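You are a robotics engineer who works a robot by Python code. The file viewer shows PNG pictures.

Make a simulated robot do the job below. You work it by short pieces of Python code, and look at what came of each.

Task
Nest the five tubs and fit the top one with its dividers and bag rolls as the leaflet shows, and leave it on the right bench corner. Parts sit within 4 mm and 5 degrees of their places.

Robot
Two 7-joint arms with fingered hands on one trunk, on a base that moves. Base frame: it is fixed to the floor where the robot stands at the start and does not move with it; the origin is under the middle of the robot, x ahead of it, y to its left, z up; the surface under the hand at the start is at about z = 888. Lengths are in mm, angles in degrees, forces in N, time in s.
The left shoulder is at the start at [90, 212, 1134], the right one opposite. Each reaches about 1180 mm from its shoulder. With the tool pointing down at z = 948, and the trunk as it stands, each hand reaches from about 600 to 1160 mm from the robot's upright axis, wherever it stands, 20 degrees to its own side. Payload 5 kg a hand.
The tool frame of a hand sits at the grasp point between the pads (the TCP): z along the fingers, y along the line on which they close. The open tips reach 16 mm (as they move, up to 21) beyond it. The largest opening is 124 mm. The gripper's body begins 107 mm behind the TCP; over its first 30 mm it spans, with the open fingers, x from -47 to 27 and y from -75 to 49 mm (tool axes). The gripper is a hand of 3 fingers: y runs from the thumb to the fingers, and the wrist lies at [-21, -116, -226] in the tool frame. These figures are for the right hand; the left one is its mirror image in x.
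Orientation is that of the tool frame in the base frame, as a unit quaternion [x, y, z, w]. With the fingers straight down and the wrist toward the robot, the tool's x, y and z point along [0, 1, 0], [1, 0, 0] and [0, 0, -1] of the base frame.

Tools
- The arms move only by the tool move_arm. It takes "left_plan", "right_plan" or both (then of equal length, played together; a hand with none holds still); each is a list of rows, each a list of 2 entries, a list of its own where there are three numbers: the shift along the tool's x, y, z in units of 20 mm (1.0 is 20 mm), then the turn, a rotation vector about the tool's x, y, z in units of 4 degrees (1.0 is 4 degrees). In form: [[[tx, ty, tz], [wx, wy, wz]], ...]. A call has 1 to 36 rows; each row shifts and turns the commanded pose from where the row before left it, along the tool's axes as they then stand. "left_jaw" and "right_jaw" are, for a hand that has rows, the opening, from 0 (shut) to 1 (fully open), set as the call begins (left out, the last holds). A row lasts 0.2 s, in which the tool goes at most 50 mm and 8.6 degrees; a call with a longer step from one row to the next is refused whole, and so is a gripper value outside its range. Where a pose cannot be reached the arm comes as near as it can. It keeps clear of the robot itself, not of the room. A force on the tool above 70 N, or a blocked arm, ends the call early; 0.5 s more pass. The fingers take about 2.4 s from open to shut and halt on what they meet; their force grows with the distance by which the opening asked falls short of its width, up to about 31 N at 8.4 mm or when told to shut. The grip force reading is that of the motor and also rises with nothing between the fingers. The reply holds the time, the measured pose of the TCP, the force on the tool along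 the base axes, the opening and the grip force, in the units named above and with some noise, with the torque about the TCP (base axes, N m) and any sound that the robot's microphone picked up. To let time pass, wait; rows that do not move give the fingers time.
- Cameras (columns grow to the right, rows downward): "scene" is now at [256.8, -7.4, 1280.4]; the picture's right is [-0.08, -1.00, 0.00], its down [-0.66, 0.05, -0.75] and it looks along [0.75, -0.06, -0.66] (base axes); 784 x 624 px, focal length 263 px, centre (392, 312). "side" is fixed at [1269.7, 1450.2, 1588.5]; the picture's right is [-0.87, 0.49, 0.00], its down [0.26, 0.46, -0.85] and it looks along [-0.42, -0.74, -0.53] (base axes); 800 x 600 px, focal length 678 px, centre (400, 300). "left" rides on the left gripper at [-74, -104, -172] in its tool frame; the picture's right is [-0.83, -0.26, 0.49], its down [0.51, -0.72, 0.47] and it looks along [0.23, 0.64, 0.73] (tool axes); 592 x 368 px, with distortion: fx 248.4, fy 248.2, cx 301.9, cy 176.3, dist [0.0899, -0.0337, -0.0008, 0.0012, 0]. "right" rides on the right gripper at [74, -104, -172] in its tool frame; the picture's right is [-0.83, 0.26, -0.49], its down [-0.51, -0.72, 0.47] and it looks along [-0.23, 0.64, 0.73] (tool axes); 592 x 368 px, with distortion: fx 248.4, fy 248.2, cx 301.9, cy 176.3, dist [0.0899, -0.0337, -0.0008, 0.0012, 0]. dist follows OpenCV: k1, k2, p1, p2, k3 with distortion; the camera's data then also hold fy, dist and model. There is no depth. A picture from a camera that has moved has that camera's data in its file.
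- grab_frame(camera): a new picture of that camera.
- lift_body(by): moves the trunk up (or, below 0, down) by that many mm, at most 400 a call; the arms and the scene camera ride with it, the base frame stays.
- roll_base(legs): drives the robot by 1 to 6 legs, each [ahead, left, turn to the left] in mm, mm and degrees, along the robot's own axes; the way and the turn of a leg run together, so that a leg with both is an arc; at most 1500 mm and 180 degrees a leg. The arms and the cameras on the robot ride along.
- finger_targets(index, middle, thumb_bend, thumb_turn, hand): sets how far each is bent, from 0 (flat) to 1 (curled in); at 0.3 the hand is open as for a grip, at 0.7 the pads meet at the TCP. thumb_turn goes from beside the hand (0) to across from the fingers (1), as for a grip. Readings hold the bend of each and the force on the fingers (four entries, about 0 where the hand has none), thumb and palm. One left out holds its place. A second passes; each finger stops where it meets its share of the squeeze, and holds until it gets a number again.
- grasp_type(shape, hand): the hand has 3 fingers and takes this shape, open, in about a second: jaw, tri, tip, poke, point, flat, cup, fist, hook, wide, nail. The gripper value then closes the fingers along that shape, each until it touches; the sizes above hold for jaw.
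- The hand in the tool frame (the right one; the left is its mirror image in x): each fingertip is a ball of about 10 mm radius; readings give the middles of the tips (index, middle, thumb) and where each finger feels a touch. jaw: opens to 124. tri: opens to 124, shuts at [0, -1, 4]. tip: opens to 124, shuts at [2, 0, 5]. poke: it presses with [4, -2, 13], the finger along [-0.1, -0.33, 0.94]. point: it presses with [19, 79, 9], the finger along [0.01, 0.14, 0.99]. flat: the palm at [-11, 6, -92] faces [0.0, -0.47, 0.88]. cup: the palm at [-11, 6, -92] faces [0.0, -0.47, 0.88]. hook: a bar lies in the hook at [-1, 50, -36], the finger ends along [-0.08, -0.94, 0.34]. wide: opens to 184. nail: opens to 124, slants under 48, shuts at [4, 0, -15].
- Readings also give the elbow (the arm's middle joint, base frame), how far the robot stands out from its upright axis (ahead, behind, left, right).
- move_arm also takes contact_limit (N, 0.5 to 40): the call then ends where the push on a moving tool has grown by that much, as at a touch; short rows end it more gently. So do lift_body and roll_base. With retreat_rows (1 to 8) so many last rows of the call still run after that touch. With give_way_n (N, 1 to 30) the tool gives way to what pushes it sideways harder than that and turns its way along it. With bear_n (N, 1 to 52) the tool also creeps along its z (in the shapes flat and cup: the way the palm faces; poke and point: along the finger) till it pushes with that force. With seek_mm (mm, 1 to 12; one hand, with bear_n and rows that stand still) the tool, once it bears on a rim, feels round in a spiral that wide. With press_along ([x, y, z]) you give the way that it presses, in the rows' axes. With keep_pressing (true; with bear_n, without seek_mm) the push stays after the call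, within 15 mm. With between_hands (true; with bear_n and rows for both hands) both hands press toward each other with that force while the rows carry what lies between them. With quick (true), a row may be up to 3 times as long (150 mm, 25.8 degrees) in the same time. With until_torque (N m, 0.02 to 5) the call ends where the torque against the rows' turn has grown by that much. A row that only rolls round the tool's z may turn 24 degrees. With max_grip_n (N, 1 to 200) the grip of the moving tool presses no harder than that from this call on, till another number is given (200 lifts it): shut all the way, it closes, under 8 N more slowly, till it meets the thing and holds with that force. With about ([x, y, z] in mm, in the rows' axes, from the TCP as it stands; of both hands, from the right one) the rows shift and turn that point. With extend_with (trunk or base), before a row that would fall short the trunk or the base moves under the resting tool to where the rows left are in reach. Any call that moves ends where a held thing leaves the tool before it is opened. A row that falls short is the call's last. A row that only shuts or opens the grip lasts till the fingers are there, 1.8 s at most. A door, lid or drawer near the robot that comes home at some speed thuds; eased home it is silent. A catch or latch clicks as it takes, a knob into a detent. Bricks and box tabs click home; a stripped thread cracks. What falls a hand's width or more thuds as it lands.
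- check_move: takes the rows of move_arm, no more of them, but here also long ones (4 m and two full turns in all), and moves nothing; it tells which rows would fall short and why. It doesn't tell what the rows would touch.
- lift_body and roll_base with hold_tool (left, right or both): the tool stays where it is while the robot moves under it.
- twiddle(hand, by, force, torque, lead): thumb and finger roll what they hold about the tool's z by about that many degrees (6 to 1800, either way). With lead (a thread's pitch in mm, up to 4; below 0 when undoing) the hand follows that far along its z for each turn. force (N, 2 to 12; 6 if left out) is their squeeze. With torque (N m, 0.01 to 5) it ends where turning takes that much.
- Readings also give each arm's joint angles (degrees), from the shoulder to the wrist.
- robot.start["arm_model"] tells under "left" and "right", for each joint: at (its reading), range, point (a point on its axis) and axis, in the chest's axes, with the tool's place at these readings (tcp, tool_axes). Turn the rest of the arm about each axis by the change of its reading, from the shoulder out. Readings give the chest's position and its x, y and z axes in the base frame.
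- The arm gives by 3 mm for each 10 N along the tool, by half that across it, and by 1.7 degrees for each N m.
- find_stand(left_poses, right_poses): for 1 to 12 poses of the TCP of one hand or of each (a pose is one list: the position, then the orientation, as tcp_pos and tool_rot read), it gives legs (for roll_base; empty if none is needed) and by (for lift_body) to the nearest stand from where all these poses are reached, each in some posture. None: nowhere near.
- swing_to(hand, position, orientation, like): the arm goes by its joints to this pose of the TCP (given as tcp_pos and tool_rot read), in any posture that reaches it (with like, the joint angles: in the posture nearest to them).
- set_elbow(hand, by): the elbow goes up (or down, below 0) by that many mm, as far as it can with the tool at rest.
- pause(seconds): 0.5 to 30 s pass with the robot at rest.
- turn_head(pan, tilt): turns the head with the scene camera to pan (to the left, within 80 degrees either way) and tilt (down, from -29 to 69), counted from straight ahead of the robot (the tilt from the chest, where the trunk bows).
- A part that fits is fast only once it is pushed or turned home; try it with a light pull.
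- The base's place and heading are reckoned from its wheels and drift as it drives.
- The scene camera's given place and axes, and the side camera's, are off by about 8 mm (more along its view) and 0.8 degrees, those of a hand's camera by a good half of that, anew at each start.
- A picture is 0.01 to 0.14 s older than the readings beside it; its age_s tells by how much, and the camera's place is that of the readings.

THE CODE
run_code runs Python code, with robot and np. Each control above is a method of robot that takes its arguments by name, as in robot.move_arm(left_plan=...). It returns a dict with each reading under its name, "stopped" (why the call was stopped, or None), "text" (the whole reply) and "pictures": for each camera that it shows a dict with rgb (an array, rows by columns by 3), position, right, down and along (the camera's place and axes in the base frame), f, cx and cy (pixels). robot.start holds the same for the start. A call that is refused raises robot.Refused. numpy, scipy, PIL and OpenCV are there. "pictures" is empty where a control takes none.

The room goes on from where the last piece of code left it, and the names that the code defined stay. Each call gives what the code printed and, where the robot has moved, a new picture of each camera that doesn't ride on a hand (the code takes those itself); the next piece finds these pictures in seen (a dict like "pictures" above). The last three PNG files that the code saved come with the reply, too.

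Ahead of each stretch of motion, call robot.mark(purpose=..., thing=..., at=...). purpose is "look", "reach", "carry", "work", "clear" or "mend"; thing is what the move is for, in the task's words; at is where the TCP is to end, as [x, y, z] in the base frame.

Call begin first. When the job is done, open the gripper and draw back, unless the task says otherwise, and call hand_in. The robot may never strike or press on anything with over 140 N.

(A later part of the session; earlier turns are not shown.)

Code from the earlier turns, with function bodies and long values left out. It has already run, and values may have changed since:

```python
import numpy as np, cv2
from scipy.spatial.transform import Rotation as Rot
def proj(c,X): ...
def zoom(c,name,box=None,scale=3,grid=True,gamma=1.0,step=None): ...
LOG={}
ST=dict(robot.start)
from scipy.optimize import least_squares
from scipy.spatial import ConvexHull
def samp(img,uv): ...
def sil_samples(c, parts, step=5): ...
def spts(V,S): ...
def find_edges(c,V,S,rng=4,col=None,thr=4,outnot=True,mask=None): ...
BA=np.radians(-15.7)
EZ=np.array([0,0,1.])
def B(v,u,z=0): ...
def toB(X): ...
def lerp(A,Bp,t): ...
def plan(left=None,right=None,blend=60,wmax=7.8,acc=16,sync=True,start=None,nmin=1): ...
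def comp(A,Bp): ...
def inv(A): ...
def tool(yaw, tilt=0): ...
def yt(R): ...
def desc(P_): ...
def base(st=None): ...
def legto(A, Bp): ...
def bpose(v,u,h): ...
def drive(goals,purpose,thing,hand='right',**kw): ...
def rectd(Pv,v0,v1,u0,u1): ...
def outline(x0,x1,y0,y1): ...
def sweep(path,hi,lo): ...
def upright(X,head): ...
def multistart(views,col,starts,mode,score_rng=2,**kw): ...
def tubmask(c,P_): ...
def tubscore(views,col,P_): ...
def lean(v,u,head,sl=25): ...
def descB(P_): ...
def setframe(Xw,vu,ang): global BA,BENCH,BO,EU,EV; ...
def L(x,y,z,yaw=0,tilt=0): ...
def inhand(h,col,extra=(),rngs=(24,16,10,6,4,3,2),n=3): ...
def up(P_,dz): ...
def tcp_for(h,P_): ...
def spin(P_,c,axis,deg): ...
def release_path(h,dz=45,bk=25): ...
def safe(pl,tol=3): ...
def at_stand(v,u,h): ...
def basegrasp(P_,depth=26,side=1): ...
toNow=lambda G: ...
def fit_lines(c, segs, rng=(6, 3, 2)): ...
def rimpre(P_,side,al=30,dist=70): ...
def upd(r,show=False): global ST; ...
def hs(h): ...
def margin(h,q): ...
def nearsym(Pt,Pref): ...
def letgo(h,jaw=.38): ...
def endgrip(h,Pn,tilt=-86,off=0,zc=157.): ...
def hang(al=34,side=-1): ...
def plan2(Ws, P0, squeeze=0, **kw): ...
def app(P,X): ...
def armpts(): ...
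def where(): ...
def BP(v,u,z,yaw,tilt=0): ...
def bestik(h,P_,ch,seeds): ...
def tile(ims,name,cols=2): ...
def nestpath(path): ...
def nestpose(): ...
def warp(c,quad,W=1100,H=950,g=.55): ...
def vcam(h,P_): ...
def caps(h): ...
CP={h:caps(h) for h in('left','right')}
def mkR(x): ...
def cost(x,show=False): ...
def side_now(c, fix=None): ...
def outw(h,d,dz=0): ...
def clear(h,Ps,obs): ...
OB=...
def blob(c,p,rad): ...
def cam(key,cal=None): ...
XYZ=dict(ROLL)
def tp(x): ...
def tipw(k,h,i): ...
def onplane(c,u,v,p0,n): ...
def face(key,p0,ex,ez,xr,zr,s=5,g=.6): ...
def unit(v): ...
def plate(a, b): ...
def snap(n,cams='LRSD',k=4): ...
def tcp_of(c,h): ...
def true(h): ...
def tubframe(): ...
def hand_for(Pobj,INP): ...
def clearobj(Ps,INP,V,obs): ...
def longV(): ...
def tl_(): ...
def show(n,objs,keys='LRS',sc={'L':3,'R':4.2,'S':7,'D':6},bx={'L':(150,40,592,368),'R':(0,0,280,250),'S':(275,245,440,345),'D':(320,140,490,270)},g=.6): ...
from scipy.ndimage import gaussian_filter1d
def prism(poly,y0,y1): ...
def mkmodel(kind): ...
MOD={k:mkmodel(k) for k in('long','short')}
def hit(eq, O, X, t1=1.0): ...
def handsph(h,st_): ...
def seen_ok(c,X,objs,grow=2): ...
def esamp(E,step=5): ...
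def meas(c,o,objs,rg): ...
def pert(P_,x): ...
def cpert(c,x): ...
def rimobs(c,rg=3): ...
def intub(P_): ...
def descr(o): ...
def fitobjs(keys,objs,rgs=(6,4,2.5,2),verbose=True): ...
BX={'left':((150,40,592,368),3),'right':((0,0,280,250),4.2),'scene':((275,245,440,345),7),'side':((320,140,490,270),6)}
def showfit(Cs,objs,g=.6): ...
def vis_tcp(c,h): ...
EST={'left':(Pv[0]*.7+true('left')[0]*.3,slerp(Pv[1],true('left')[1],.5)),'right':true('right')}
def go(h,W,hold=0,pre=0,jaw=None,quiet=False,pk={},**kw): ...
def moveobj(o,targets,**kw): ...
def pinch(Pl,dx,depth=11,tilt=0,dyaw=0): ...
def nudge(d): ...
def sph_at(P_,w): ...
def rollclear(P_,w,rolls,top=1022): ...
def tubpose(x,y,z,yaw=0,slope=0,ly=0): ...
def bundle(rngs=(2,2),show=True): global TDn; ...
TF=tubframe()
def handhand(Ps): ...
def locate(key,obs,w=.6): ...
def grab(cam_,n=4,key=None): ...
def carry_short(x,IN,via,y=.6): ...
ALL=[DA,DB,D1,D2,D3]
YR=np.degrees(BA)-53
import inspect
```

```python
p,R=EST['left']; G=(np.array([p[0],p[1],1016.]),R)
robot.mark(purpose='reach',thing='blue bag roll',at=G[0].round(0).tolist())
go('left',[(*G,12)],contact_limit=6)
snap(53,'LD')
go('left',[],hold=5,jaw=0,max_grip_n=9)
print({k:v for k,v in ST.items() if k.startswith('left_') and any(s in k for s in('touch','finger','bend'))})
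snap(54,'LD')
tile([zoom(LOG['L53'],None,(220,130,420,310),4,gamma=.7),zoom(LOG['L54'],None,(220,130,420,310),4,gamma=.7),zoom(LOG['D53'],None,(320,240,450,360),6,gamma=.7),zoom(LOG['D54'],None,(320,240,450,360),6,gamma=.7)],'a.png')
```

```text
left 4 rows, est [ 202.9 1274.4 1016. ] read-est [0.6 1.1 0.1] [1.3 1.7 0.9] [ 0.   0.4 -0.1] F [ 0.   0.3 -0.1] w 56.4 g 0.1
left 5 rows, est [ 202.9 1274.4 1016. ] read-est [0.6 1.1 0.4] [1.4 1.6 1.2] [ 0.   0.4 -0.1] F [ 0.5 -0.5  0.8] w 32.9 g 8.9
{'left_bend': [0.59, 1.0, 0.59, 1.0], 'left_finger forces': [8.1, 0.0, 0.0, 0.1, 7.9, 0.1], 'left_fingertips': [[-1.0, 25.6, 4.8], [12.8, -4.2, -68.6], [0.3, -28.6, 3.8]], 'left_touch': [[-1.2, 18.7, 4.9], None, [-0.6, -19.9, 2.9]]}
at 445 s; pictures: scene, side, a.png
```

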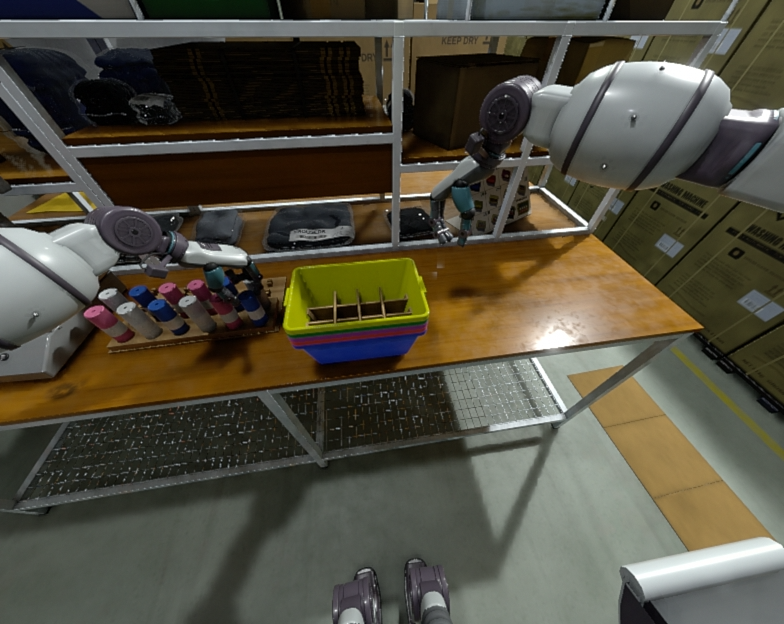

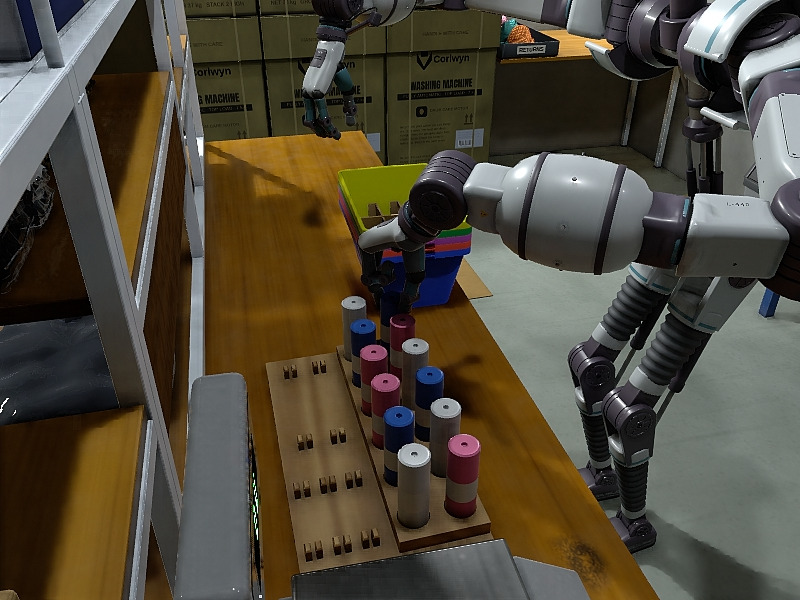

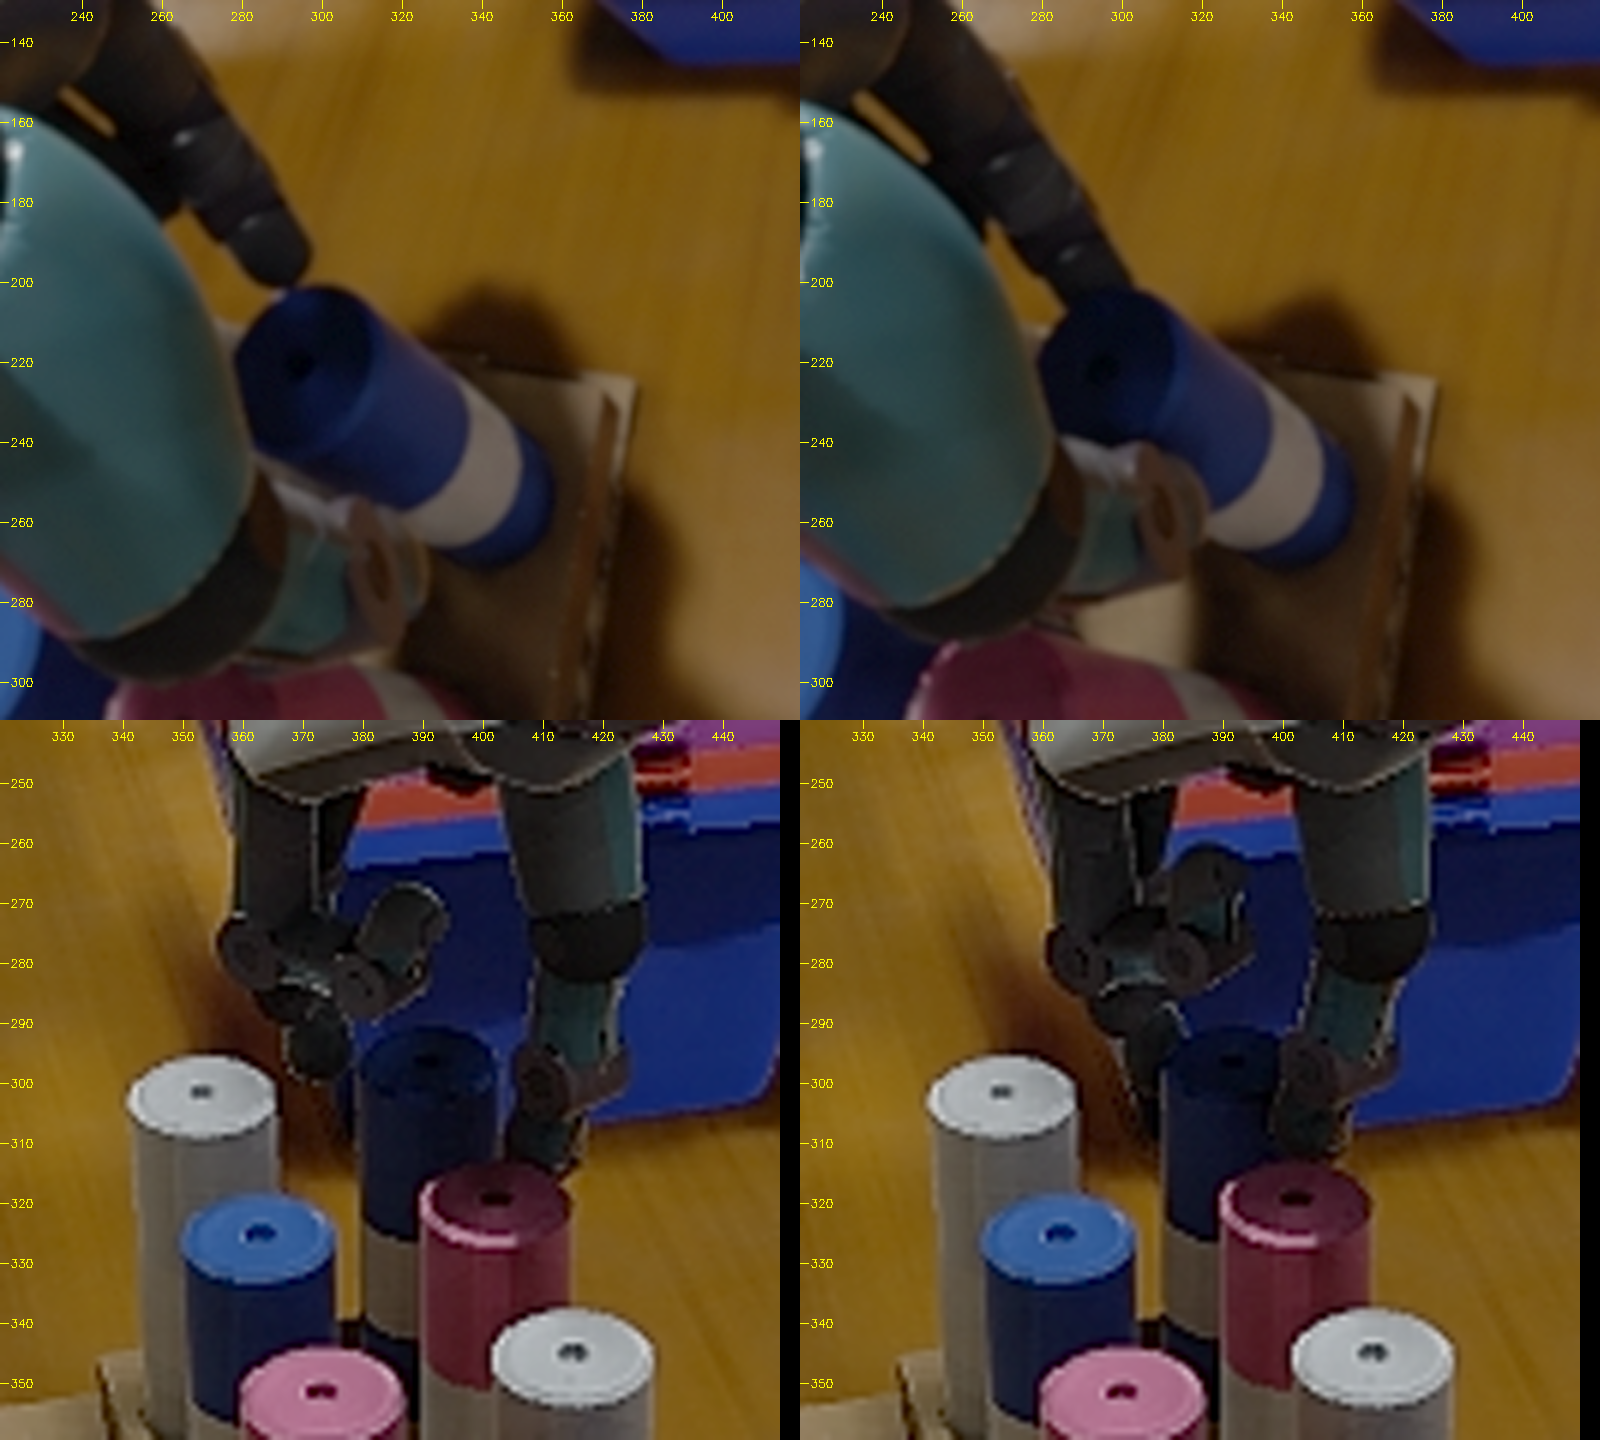

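```python
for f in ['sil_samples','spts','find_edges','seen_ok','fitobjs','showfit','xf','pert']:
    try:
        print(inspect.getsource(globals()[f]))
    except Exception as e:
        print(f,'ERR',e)
print(toB(TF[0]),np.degrees(np.arctan2(TF[1][1,0],TF[1][0,0]))-np.degrees(BA))
for x in(-88.5,-29.7,29.7,88.5): print([toB(app(TF,np.array([[x,y,5.]]))[0]).round(1) for y in(-47,1,49)])
print(handhand([(app(TF,np.array([[-88.5,y,z]]))[0],EST['left'][1]) for y in(-47,1,49) for z in(122,200,280)]))
```

```text
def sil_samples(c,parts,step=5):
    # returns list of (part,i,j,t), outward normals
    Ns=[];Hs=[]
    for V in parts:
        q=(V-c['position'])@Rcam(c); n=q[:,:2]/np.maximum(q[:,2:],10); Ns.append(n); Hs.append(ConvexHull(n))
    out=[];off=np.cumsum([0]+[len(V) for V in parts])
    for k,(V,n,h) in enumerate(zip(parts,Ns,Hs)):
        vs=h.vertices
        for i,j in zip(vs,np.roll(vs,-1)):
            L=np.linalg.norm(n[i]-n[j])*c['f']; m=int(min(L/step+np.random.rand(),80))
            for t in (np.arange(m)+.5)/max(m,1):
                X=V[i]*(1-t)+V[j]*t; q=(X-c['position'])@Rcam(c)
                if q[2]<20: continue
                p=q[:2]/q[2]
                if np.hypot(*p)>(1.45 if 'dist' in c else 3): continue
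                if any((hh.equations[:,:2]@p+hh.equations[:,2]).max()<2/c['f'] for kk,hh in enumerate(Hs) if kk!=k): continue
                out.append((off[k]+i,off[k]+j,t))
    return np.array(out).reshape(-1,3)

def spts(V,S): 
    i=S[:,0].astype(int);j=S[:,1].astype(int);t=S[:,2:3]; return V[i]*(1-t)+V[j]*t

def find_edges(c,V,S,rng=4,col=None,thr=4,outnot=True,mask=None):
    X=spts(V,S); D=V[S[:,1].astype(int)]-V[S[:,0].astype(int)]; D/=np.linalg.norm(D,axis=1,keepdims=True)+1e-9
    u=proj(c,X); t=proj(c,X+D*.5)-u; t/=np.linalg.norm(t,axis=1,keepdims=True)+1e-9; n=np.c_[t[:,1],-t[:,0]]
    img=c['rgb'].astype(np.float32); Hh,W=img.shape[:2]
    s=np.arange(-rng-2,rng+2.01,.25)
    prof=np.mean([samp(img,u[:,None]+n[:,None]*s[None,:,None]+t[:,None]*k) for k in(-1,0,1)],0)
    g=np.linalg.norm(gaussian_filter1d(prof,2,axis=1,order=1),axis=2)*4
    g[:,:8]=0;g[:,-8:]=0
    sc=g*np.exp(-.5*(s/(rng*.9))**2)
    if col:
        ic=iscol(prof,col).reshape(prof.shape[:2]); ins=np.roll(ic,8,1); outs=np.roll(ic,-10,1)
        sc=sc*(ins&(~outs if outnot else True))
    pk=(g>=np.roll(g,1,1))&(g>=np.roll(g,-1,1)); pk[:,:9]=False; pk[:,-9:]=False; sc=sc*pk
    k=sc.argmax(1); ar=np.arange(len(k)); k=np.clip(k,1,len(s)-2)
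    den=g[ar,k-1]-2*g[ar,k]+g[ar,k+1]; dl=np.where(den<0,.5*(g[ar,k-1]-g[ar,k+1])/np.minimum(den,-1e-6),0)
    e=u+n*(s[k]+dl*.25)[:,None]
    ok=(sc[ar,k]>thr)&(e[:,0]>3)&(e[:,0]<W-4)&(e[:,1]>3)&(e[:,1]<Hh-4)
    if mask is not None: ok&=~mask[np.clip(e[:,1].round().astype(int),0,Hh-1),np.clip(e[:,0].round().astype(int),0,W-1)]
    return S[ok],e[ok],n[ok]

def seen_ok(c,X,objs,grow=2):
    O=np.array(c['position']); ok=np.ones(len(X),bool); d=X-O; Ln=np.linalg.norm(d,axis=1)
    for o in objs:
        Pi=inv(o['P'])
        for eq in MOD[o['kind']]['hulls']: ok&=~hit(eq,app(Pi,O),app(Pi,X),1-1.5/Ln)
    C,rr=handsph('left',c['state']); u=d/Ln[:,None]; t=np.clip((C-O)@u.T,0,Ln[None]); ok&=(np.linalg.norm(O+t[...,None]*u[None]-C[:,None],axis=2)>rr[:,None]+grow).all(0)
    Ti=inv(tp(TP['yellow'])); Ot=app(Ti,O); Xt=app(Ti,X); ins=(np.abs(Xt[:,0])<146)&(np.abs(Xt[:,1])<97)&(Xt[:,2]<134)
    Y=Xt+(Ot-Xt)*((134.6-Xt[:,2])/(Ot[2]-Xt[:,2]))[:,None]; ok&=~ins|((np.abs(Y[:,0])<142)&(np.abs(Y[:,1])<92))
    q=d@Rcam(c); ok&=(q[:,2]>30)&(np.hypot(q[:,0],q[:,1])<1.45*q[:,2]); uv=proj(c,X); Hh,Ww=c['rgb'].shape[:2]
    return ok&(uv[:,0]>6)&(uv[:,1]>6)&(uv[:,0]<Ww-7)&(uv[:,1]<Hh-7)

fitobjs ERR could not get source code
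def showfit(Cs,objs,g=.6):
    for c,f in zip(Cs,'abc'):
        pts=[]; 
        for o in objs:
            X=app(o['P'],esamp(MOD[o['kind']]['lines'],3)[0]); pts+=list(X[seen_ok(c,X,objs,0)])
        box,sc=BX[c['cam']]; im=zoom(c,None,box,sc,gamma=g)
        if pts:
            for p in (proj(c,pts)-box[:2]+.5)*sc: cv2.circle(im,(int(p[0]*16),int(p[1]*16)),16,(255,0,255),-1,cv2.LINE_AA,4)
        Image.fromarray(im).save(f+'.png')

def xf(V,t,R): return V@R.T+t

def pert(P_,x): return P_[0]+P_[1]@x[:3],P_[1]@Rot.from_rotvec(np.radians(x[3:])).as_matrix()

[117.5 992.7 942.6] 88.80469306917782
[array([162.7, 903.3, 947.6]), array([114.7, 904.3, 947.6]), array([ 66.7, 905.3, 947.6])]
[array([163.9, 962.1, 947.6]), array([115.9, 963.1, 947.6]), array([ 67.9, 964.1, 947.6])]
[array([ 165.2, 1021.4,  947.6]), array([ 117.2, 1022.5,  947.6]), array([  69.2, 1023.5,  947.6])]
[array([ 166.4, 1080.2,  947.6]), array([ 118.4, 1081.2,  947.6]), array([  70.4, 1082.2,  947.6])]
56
at 445 s; pictures: none, as the robot has not moved
```

```python
RR=19.4; RH=123.; RLT=tool(YR,0)
CELL={(i,j):np.array([x,y]) for i,x in enumerate((-88.8,-29.9,29.7,88.6)) for j,y in enumerate((-47.,1.,49.))}
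def cellp(c,zt): return app(TF,np.array([[*CELL[c],zt]]))[0]
def rollpath_clear(Ps,others):
    # clearance of the hanging roll to nest rim box and to the other rolls in the block
    out={'nest':1e9}
    D=[lerp(a,b,t) for a,b in zip(Ps[:-1],Ps[1:]) for t in(0,.33,.66)]
    for P_ in D:
        b=P_[0]-EZ*117.5; t=app(inv(TF),b[None])[0]
        dxy=np.hypot(max(abs(t[0])-154,0),max(abs(t[1])-97,0))
        if dxy>0: d=np.hypot(max(dxy-RR,0),max(t[2]-135,0))
        else: d=np.hypot(max(min(140-abs(t[0]),90-abs(t[1]))-RR,0),max(t[2]-135,0))
        out['nest']=min(out['nest'],round(d,1))
        for n in others:
            X=XYZ[n]; d=np.hypot(max(np.linalg.norm(b[:2]-X[:2])-2*RR,0),max(b[2]-X[2],0)); out[n]=min(out.get(n,1e9),round(d,1))
    return {k:v for k,v in out.items() if v<60}
INTRAY=['B1','F2','B2','F3','B3','F4','B4','F5','B5','F6','B6']
p=EST['left'][0]; c=cellp((0,0),0); cv_,cu_,_=toB(c)
W=[(p+EZ*26,RLT,14,6),(B(200,1262,1200),RLT,46,90),(B(185,1130,1232),RLT,46,60),(B(cv_,cu_,1232),RLT,46,55),(B(cv_,cu_,1145),RLT,30)]
pl=plan(left=W,start={'left':EST['left']}); print(len(pl['left']),rollpath_clear(pl['left'],INTRAY),safe(pl))
robot.mark(purpose='carry',thing='blue bag roll',at=cellp((0,0),122).round(0).tolist())
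go('left',W)
print({k:v for k,v in ST.items() if k.startswith('left_') and any(s in k for s in('touch','finger','bend'))})
snap(55)
tile([zoom(LOG['L55'],None,(200,100,460,340),3,gamma=.7),zoom(LOG['R55'],None,(20,0,300,240),3,gamma=.7),zoom(LOG['S55'],None,(290,170,450,330),5,gamma=.7),zoom(LOG['D55'],None,(320,100,480,260),5,gamma=.7)],'a.png')
```

```text
18 {'nest': np.float64(23.4), 'B1': np.float64(23.4), 'F2': np.float64(31.2), 'B2': np.float64(54.7)} True
left 17 rows, est [ 162.7  903.  1145. ] read-est [-0.2 -0.1  3.7] [-0.2 -0.3  2.4] [ 0.1  0.2 -0. ] F [ 0.2 -0.7 -1.6] w 31.3 g 8.7
{'left_bend': [0.58, 1.0, 0.59, 1.0], 'left_finger forces': [8.1, 0.1, 0.0, 0.1, 8.0, 0.1], 'left_fingertips': [[-0.7, 25.1, 6.2], [12.1, -2.9, -71.5], [-0.8, -27.7, 3.6]], 'left_touch': [[-0.9, 19.3, 5.8], None, [-1.6, -19.4, 4.4]]}
at 449 s; pictures: scene, side, a.png
```

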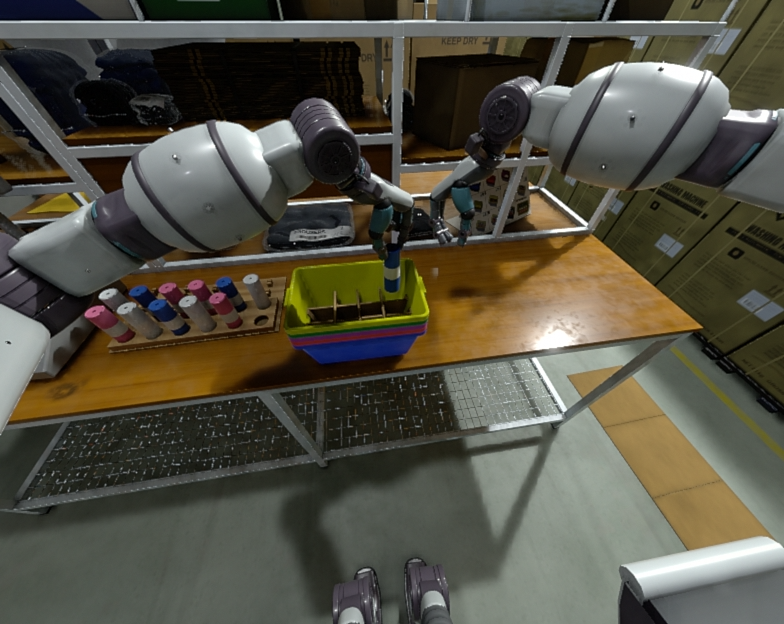

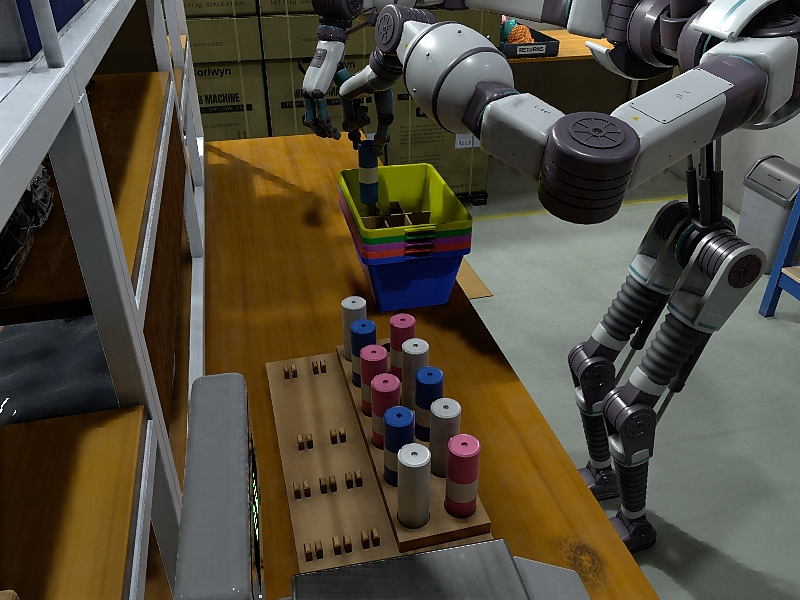

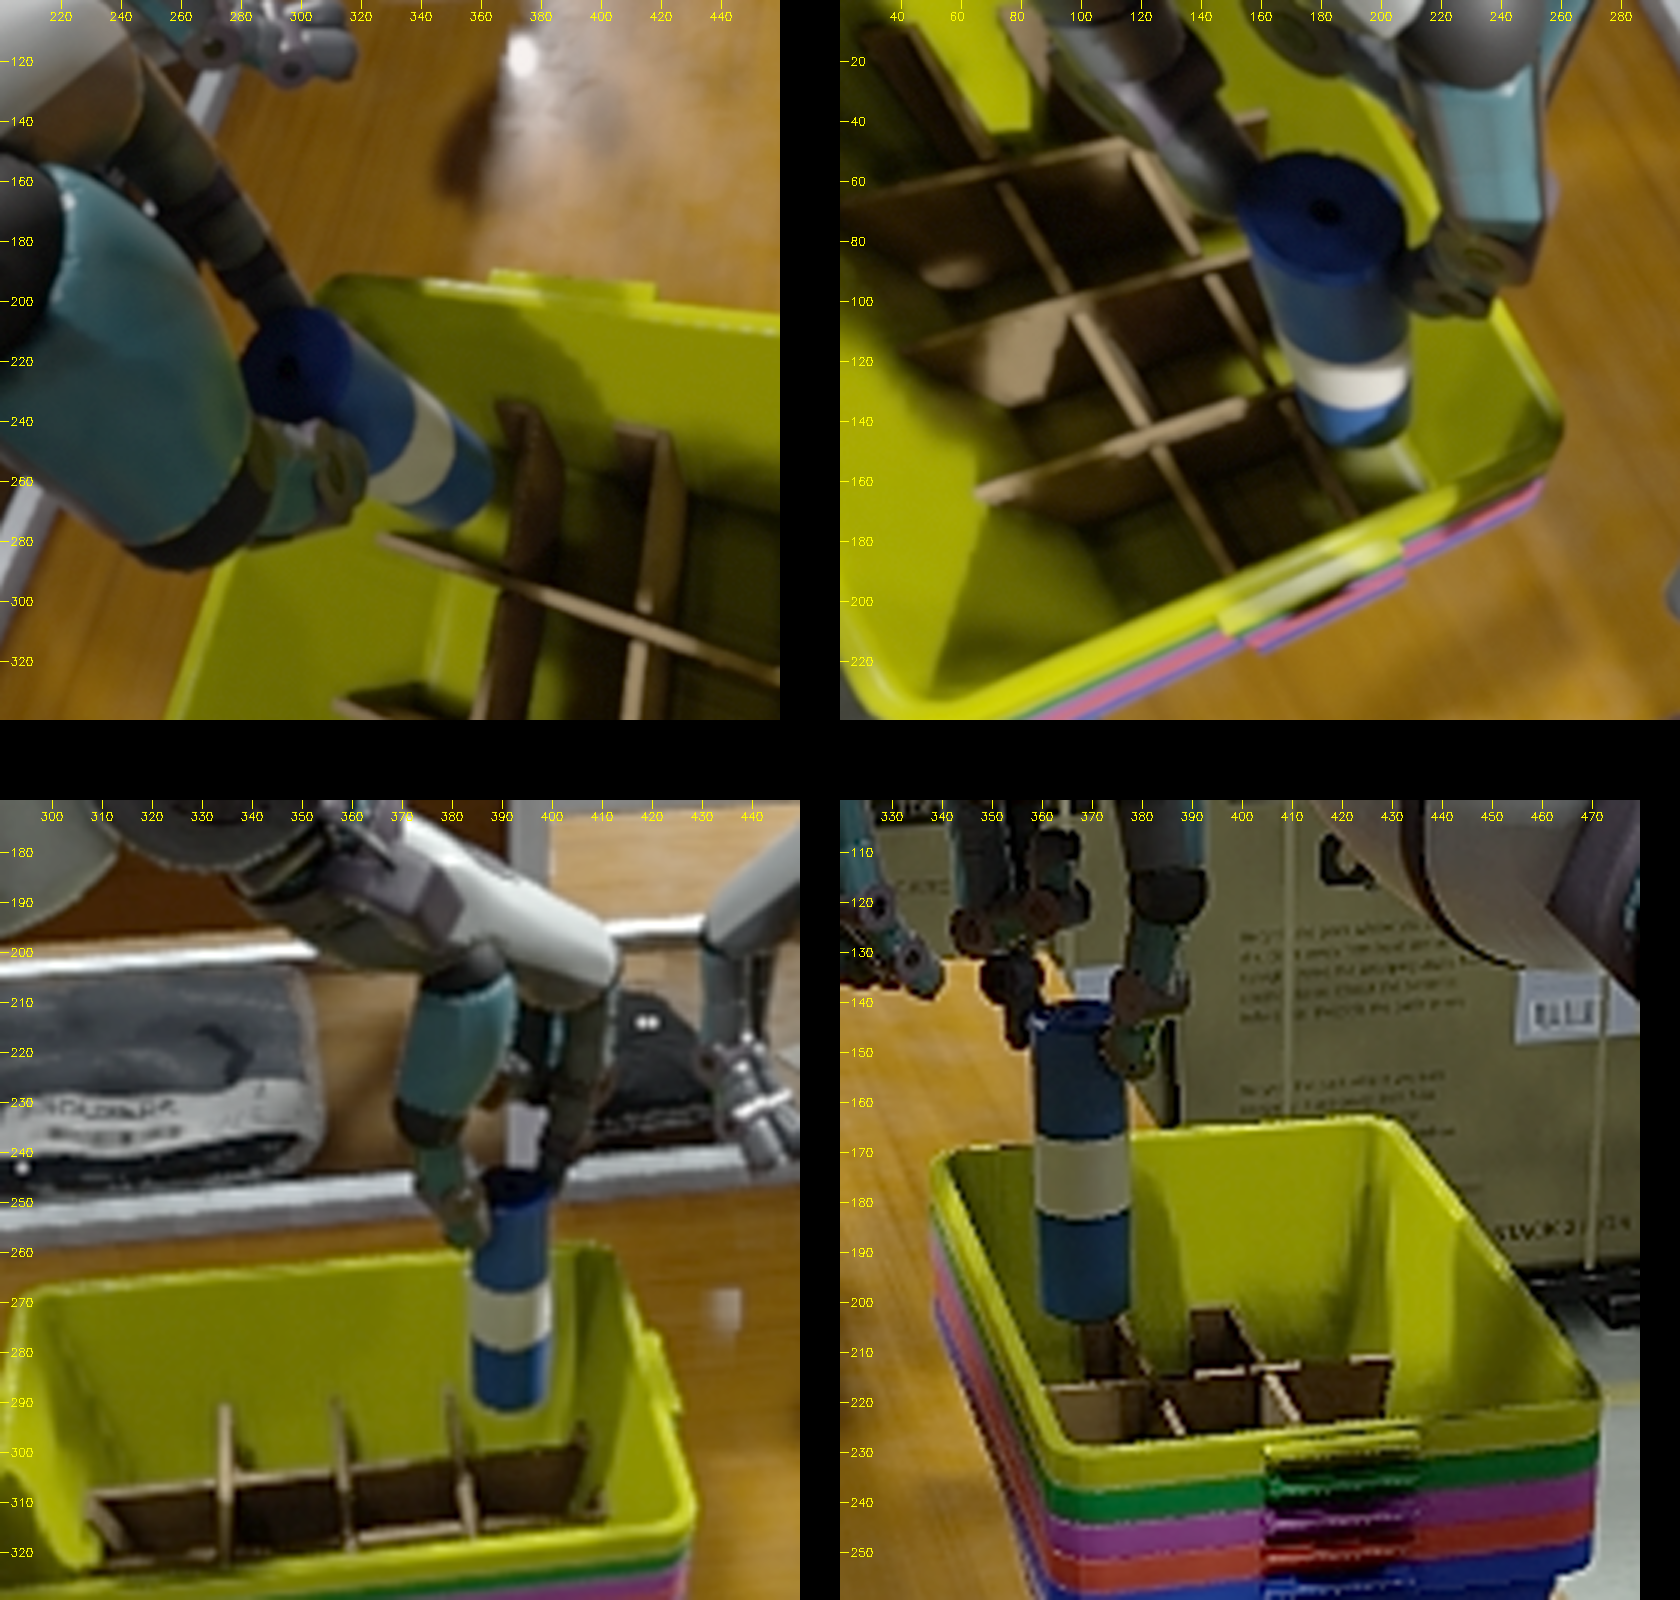

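```python
print(BX)
th=np.linspace(0,2*np.pi,48,endpoint=False)
def rollV(r=RR,H=RH,ch=2.): return np.vstack([np.c_[rr*np.cos(th),rr*np.sin(th),np.full(48,z)] for rr,z in((r-ch,0),(r,ch),(r,H-ch),(r-ch,H))])
RV=rollV(); REQ=ConvexHull(RV).equations
def vis(c,X,rolls,grow=3,div=True):
    ok=seen_ok(c,X,ALL if div else [],grow); O=np.array(c['position']); Ln=np.linalg.norm(X-O,axis=1)
    for o in rolls:
        Pi=inv(o['P']); ok&=~hit(REQ-np.array([0,0,0,1.5]),app(Pi,O),app(Pi,X),1-1.5/Ln)
    return ok
def ridge(c,X,D,rg=3):
    # centre of the bright top face of a divider
    u=proj(c,X); t=proj(c,X+D*.5)-u; t/=np.linalg.norm(t,axis=1,keepdims=True)+1e-9; n=np.c_[t[:,1],-t[:,0]]
    s=np.arange(-rg-3,rg+3.01,.25); img=c['rgb'].astype(np.float32)
    pr=np.mean([samp(img,u[:,None]+n[:,None]*s[None,:,None]+t[:,None]*k) for k in(-1,0,1)],0)
    g=-gaussian_filter1d(pr[...,2]+.3*pr[...,0],4,axis=1,order=2)*16; g[:,:12]=0; g[:,-12:]=0; k=g.argmax(1); ok=(g.max(1)>3)&(k>12)&(k<len(s)-13)
    return X[ok],(u+n*s[k][:,None])[ok],n[ok]
def divtops():
    X=[];D=[]
    for o in ALL:
        L=np.vstack([np.array(l) for l in MOD[o['kind']]['lines']]) if False else None
    return X,D
print([(o['kind'],app(inv(TF),o['P'][0][None])[0].round(1),(TF[1].T@o['P'][1]).round(2).tolist()) for o in ALL])
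print({k:np.array(v['lines'][0]).round(1).tolist() for k,v in MOD.items()},{k:len(v['lines']) for k,v in MOD.items()})
```

```text
(keys, objs, rgs=(6, 4, 2.5, 2), verbose=True)
{'left': ((170, 60, 592, 368), 3), 'right': ((0, 0, 280, 250), 4.2), 'scene': ((275, 245, 440, 345), 7), 'side': ((320, 140, 490, 270), 6)}
[('long', array([  1. , -22.8,  63.1]), [[1.0, -0.01, 0.0], [0.01, 1.0, -0.0], [-0.0, 0.0, 1.0]]), ('long', array([-0.7, 25. , 63.5]), [[1.0, 0.0, -0.0], [-0.0, 1.0, -0.0], [0.0, 0.0, 1.0]]), ('short', array([-60.5,   1.2,  62.5]), [[-0.0, 1.0, -0.01], [-1.0, -0.0, 0.0], [0.0, 0.01, 1.0]]), ('short', array([59.5,  1.6, 63.2]), [[0.01, 1.0, -0.01], [-1.0, 0.01, 0.01], [0.01, 0.01, 1.0]]), ('short', array([ 0.1,  0.5, 62.2]), [[0.02, 1.0, -0.01], [-1.0, 0.02, 0.01], [0.01, 0.01, 1.0]])]
{'long': [[-108.0, -2.0, -58.0], [108.0, -2.0, -58.0]], 'short': [[-59.0, -2.0, -58.0], [-31.0, -2.0, -58.0]]} {'long': 19, 'short': 13}
at 449 s; pictures: none, as the robot has not moved
```

```python
DTX=[];DTD=[]
for o in ALL:
    L=np.array([l for l in MOD[o['kind']]['lines']]).reshape(-1,3); hl=np.abs(L[L[:,2]>-1][:,0]).max()
    xs=np.arange(-hl+12,hl-11,6.); X=app(o['P'],np.c_[xs,0*xs,0*xs+.05]); Xt=app(inv(TF),X)
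    k=(np.abs(np.abs(Xt[:,0])[:,None]-[0,60]).min(1)>8) if o['kind']=='long' else (np.abs(Xt[:,1][:,None]-[-22.8,25]).min(1)>8)
    DTX+=list(X[k]); DTD+=[o['P'][1][:,0]]*k.sum()
DTX=np.array(DTX);DTD=np.array(DTD)
def rpose(x):  # x: foot x,y,z in tub frame, lean dx,dy in degrees
    return comp(TF,(np.array(x[:3],float),Rot.from_rotvec(np.radians([-x[4],x[3],0])).as_matrix()))
def mkroll(name,x): return dict(name=name,x=np.array(x,float),P=rpose(x))
PRI={'left':[1.5]*3+[.15]*3,'right':[1.]*3+[.15]*3,'scene':[1.5]*3+[.2]*3,'side':[1.]*3+[.08]*3}
def fitrolls(keys,free,fixed=(),rgs=(5,3,2,2),zs=3,ls=4,verbose=True):
    C0=[cam(k) for k in keys]; nc=len(C0); z=np.r_[np.zeros(6*nc),np.concatenate([o['x'] for o in free]+[[]])]; z0=z.copy()
    sig=np.r_[np.concatenate([PRI[c['cam']] for c in C0]),[8,8,zs,ls,ls]*len(free)]
    for rg in rgs:
        Cs=[cpert(c,z[6*i:6*i+6]) for i,c in enumerate(C0)]; E=[]; PT=[]; rolls=list(free)+list(fixed)
        for i,c in enumerate(Cs):
            X,e,n=rimobs(c,min(rg,3))
            if len(X): k=vis(c,X,rolls,div=False); E.append((i,-1,X[k],e[k],n[k],.5))
            k=vis(c,DTX,rolls,div=False)
            if k.sum()>2: X,e,n=ridge(c,DTX[k],DTD[k],2); E.append((i,-1,X,e,n,.8))
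            for j,o in enumerate(free):
                V=app(o['P'],RV); S=sil_samples(c,[V],3); oth=[q for q in rolls if q is not o]
                if len(S): S=S[vis(c,spts(V,S),oth)]
                if len(S): S,e,n=find_edges(c,V,S,rg); E.append((i,j,spts(RV,S),e,n,.5))
                T=app(o['P'],np.array([[0,0,RH]]))
                if vis(c,T,oth,5)[0] and c['cam'] in('left','right'):
                    d=np.linalg.norm(T[0]-c['position']); b=blob(c,proj(c,T)[0],max(2.5,7*c['f']/d))
                    if b is not None: PT.append((i,j,b))
        def res(z):
            Cs=[cpert(c,z[6*i:6*i+6]) for i,c in enumerate(C0)]; Ps=[rpose(z[6*nc+5*j:6*nc+5*j+5]) for j in range(len(free))]; out=[]
            for i,j,X,e,n,s in E:
                out.append(((proj(Cs[i],X if j<0 else app(Ps[j],X))-e)*n).sum(1)/s if len(X) else np.zeros(0))
            for i,j,b in PT: out.append(np.tile((proj(Cs[i],app(Ps[j],np.array([[0,0,RH]])))[0]-b)/.5,4))
            return out
        def f(z):
            r=np.concatenate(res(z)); return np.r_[np.sign(r)*np.sqrt(np.log1p(r*r)),(z-z0)/sig]
        z=least_squares(f,z,x_scale=sig,max_nfev=12).x
        for j,o in enumerate(free): o['x']=z[6*nc+5*j:6*nc+5*j+5].copy(); o['P']=rpose(o['x'])
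    Cs=[cpert(c,z[6*i:6*i+6]) for i,c in enumerate(C0)]
    if verbose:
        R_=res(z); print('res',[(keys[e[0]],e[1],len(r),round(float(np.median(np.abs(r))*e[5]),2)) for e,r in zip(E,R_) if len(r) and (len(free)<2 or e[1]<0)])
        for o in free: print(o['name'],'foot',o['x'][:3].round(1),'lean',o['x'][3:].round(1),'top',app(inv(TF),app(o['P'],np.array([[0,0,RH]])))[0].round(1))
    return Cs
BXR={'left':((230,130,470,350),3.3),'right':((10,0,270,230),3.1),'scene':((280,225,440,345),5),'side':((325,125,480,255),5.1)}
def showrolls(Cs,rolls,name='a.png',g=.65,bx={}):
    ims=[]
    for c in Cs:
        box,sc=bx.get(c['cam'],BXR[c['cam']]); im=zoom(c,None,box,sc,gamma=g); pts=list(DTX[vis(c,DTX,rolls,0,div=False)])
        for o in rolls:
            V=app(o['P'],RV); S=sil_samples(c,[V],4)
            if len(S): X=np.vstack([spts(V,S),app(o['P'],np.array([[0,0,RH]]))]); pts+=list(X[vis(c,X,[q for q in rolls if q is not o],0)])
        if pts:
            for p in (proj(c,pts)-box[:2]+.5)*sc: cv2.circle(im,(int(p[0]*16),int(p[1]*16)),16,(255,0,0),-1,cv2.LINE_AA,4)
        ims.append(im)
    tile(ims,name)
def held(name): t=app(inv(TF),EST['left'][0][None])[0]; return mkroll(name,[t[0],t[1],t[2]-117.3,0,0])
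o=held('F1'); print(o['x'].round(1))
Cs=fitrolls(['L55','R55','S55','D55'],[o]); showrolls(Cs,[o])
print('tcp seen-est',(toB(vis_tcp(Cs[0],'left')[0])-toB(EST['left'][0])).round(1))
```

```text
[-88.8 -47.   85.1   0.    0. ]
res [('L55', -1, 82, 0.11), ('L55', -1, 33, 0.52), ('L55', 0, 53, 0.25), ('R55', -1, 26, 0.13), ('R55', -1, 72, 0.25), ('R55', 0, 55, 0.24), ('S55', -1, 86, 0.14), ('S55', -1, 78, 0.24), ('S55', 0, 31, 0.45), ('D55', -1, 19, 0.27), ('D55', -1, 43, 0.24), ('D55', 0, 47, 0.31)]
F1 foot [-89.3 -44.4  87. ] lean [-0.  -0.3] top [-89.4 -45.1 210. ]
tcp seen-est [0.3 0.1 2.7]
at 449 s; pictures: a.png
```

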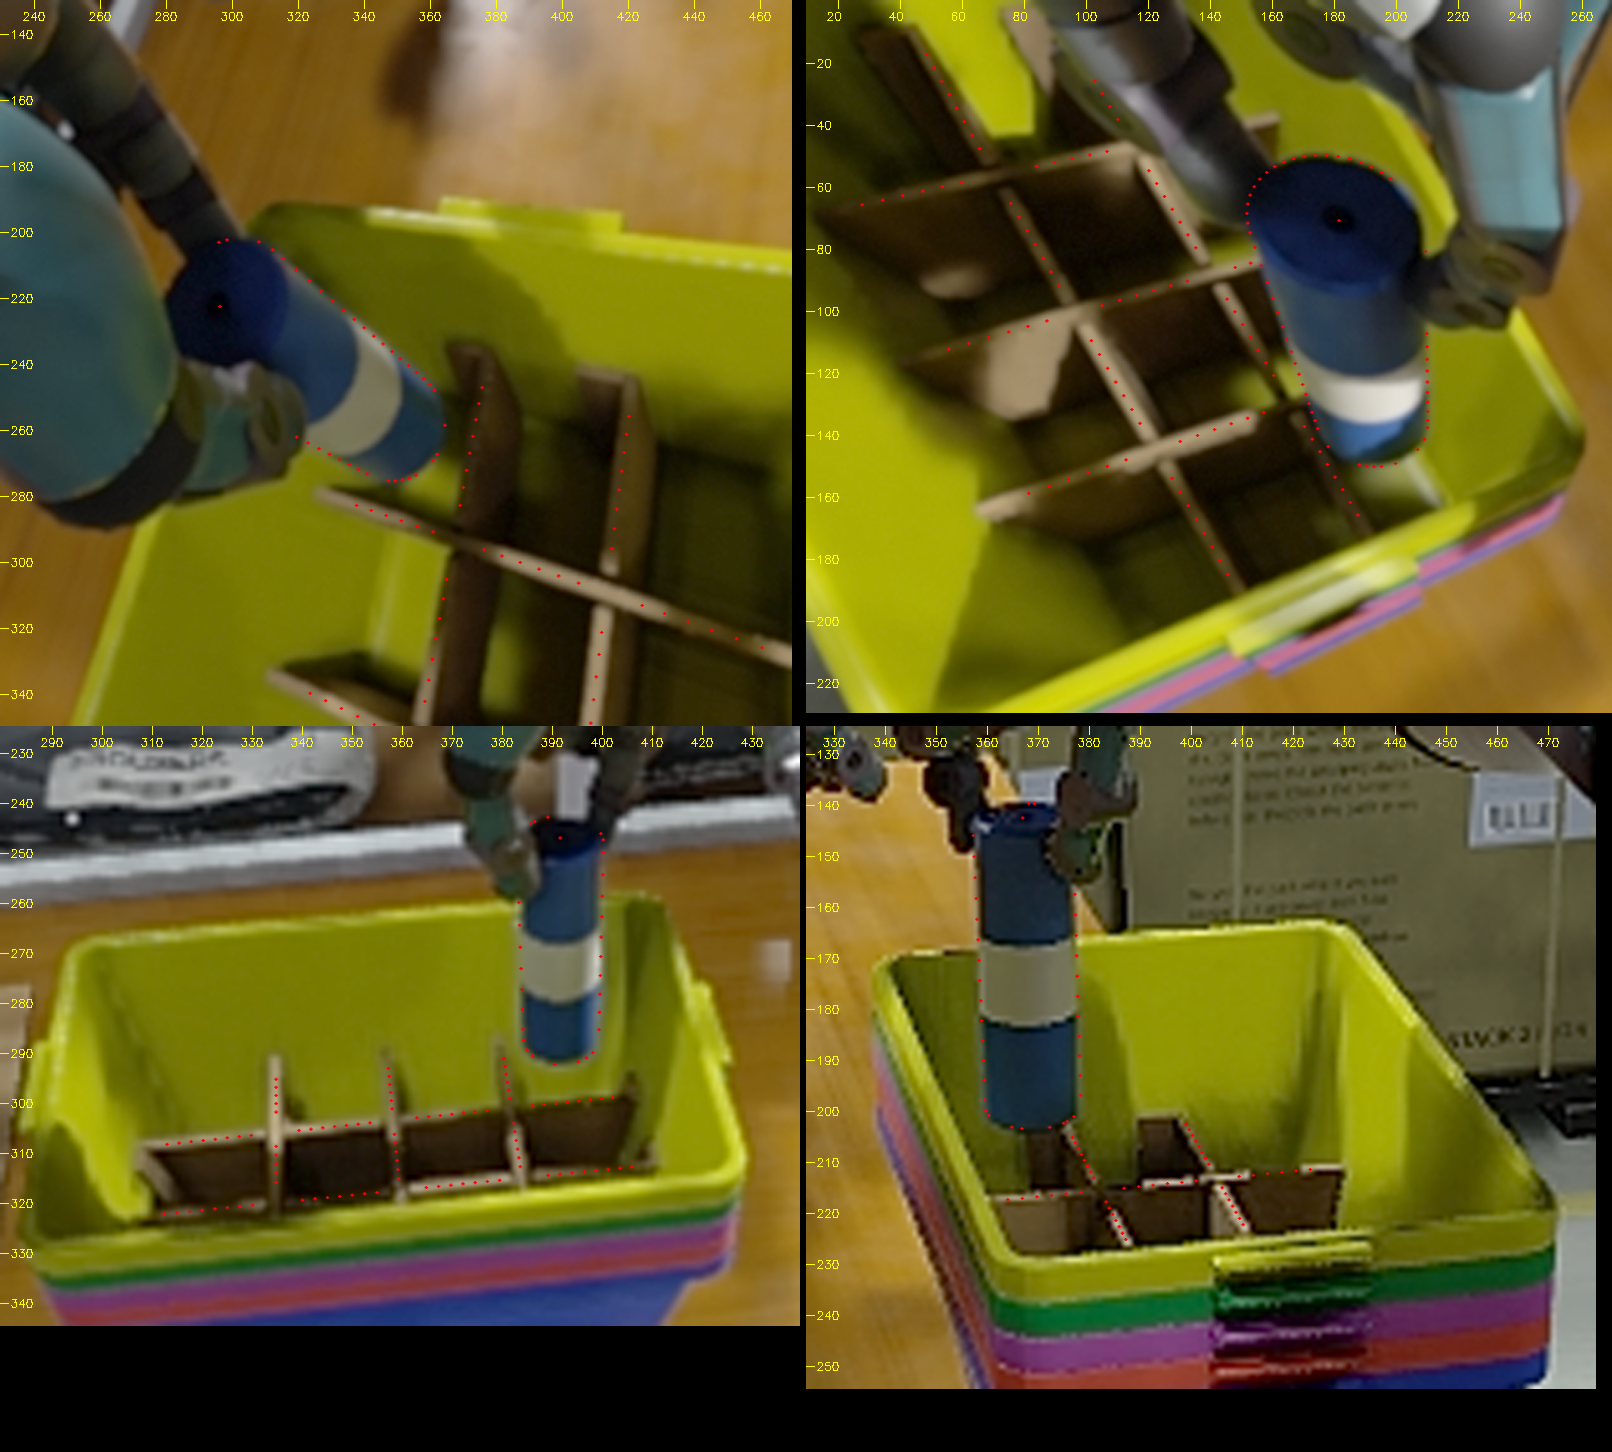

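```python
CELL={(i,j):np.array([x,y]) for i,x in enumerate((-89.,-29.9,29.8,89.)) for j,y in enumerate((-47.,.8,48.))}
def tv(d): return TF[1]@np.array(d,float)
def lower(o,cell,zf=11,gain=.85,v=22):
    d=(CELL[cell]-o['x'][:2]-np.radians(o['x'][3:])*20)*gain; p,R=EST['left']; dz=o['x'][2]-zf
    W=[(p+tv([*d,-max(o['x'][2]-72,4)]),R,12,6),(p+tv([*d,-dz]),R,v)]
    go('left',W); o['x'][:3]+=[*d,-dz]; o['P']=rpose(o['x'])
N=55
def look(free,fixed=(),cams='LRSD',show=True,**kw):
    global N; N+=1; snap(N,cams); Cs=fitrolls([a+str(N) for a in cams],free,fixed,**kw)
    if show: showrolls(Cs,list(free)+list(fixed))
    return Cs
lower(o,(0,0)); Cs=look([o],rgs=(3,2,2))
```

```text
left 5 rows, est [ 164.8  903.2 1069. ] read-est [-0.9  0.5 -0.3] [-0.5  0.7 -0.9] [ 0.   0.3 -0.1] F [ 0.5  0.5 -0.2] w 33.1 g 9.3
res [('L56', -1, 61, 0.11), ('L56', -1, 22, 0.21), ('L56', 0, 26, 0.22), ('R56', -1, 20, 0.28), ('R56', -1, 58, 0.26), ('R56', 0, 25, 0.26), ('S56', -1, 77, 0.14), ('S56', -1, 72, 0.24), ('S56', 0, 14, 0.37), ('D56', -1, 14, 0.14), ('D56', -1, 41, 0.22), ('D56', 0, 22, 0.4)]
F1 foot [-90.3 -47.    8.5] lean [ 0.5 -0. ] top [-89.1 -47.1 131.5]
at 450 s; pictures: scene, side, a.png
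```

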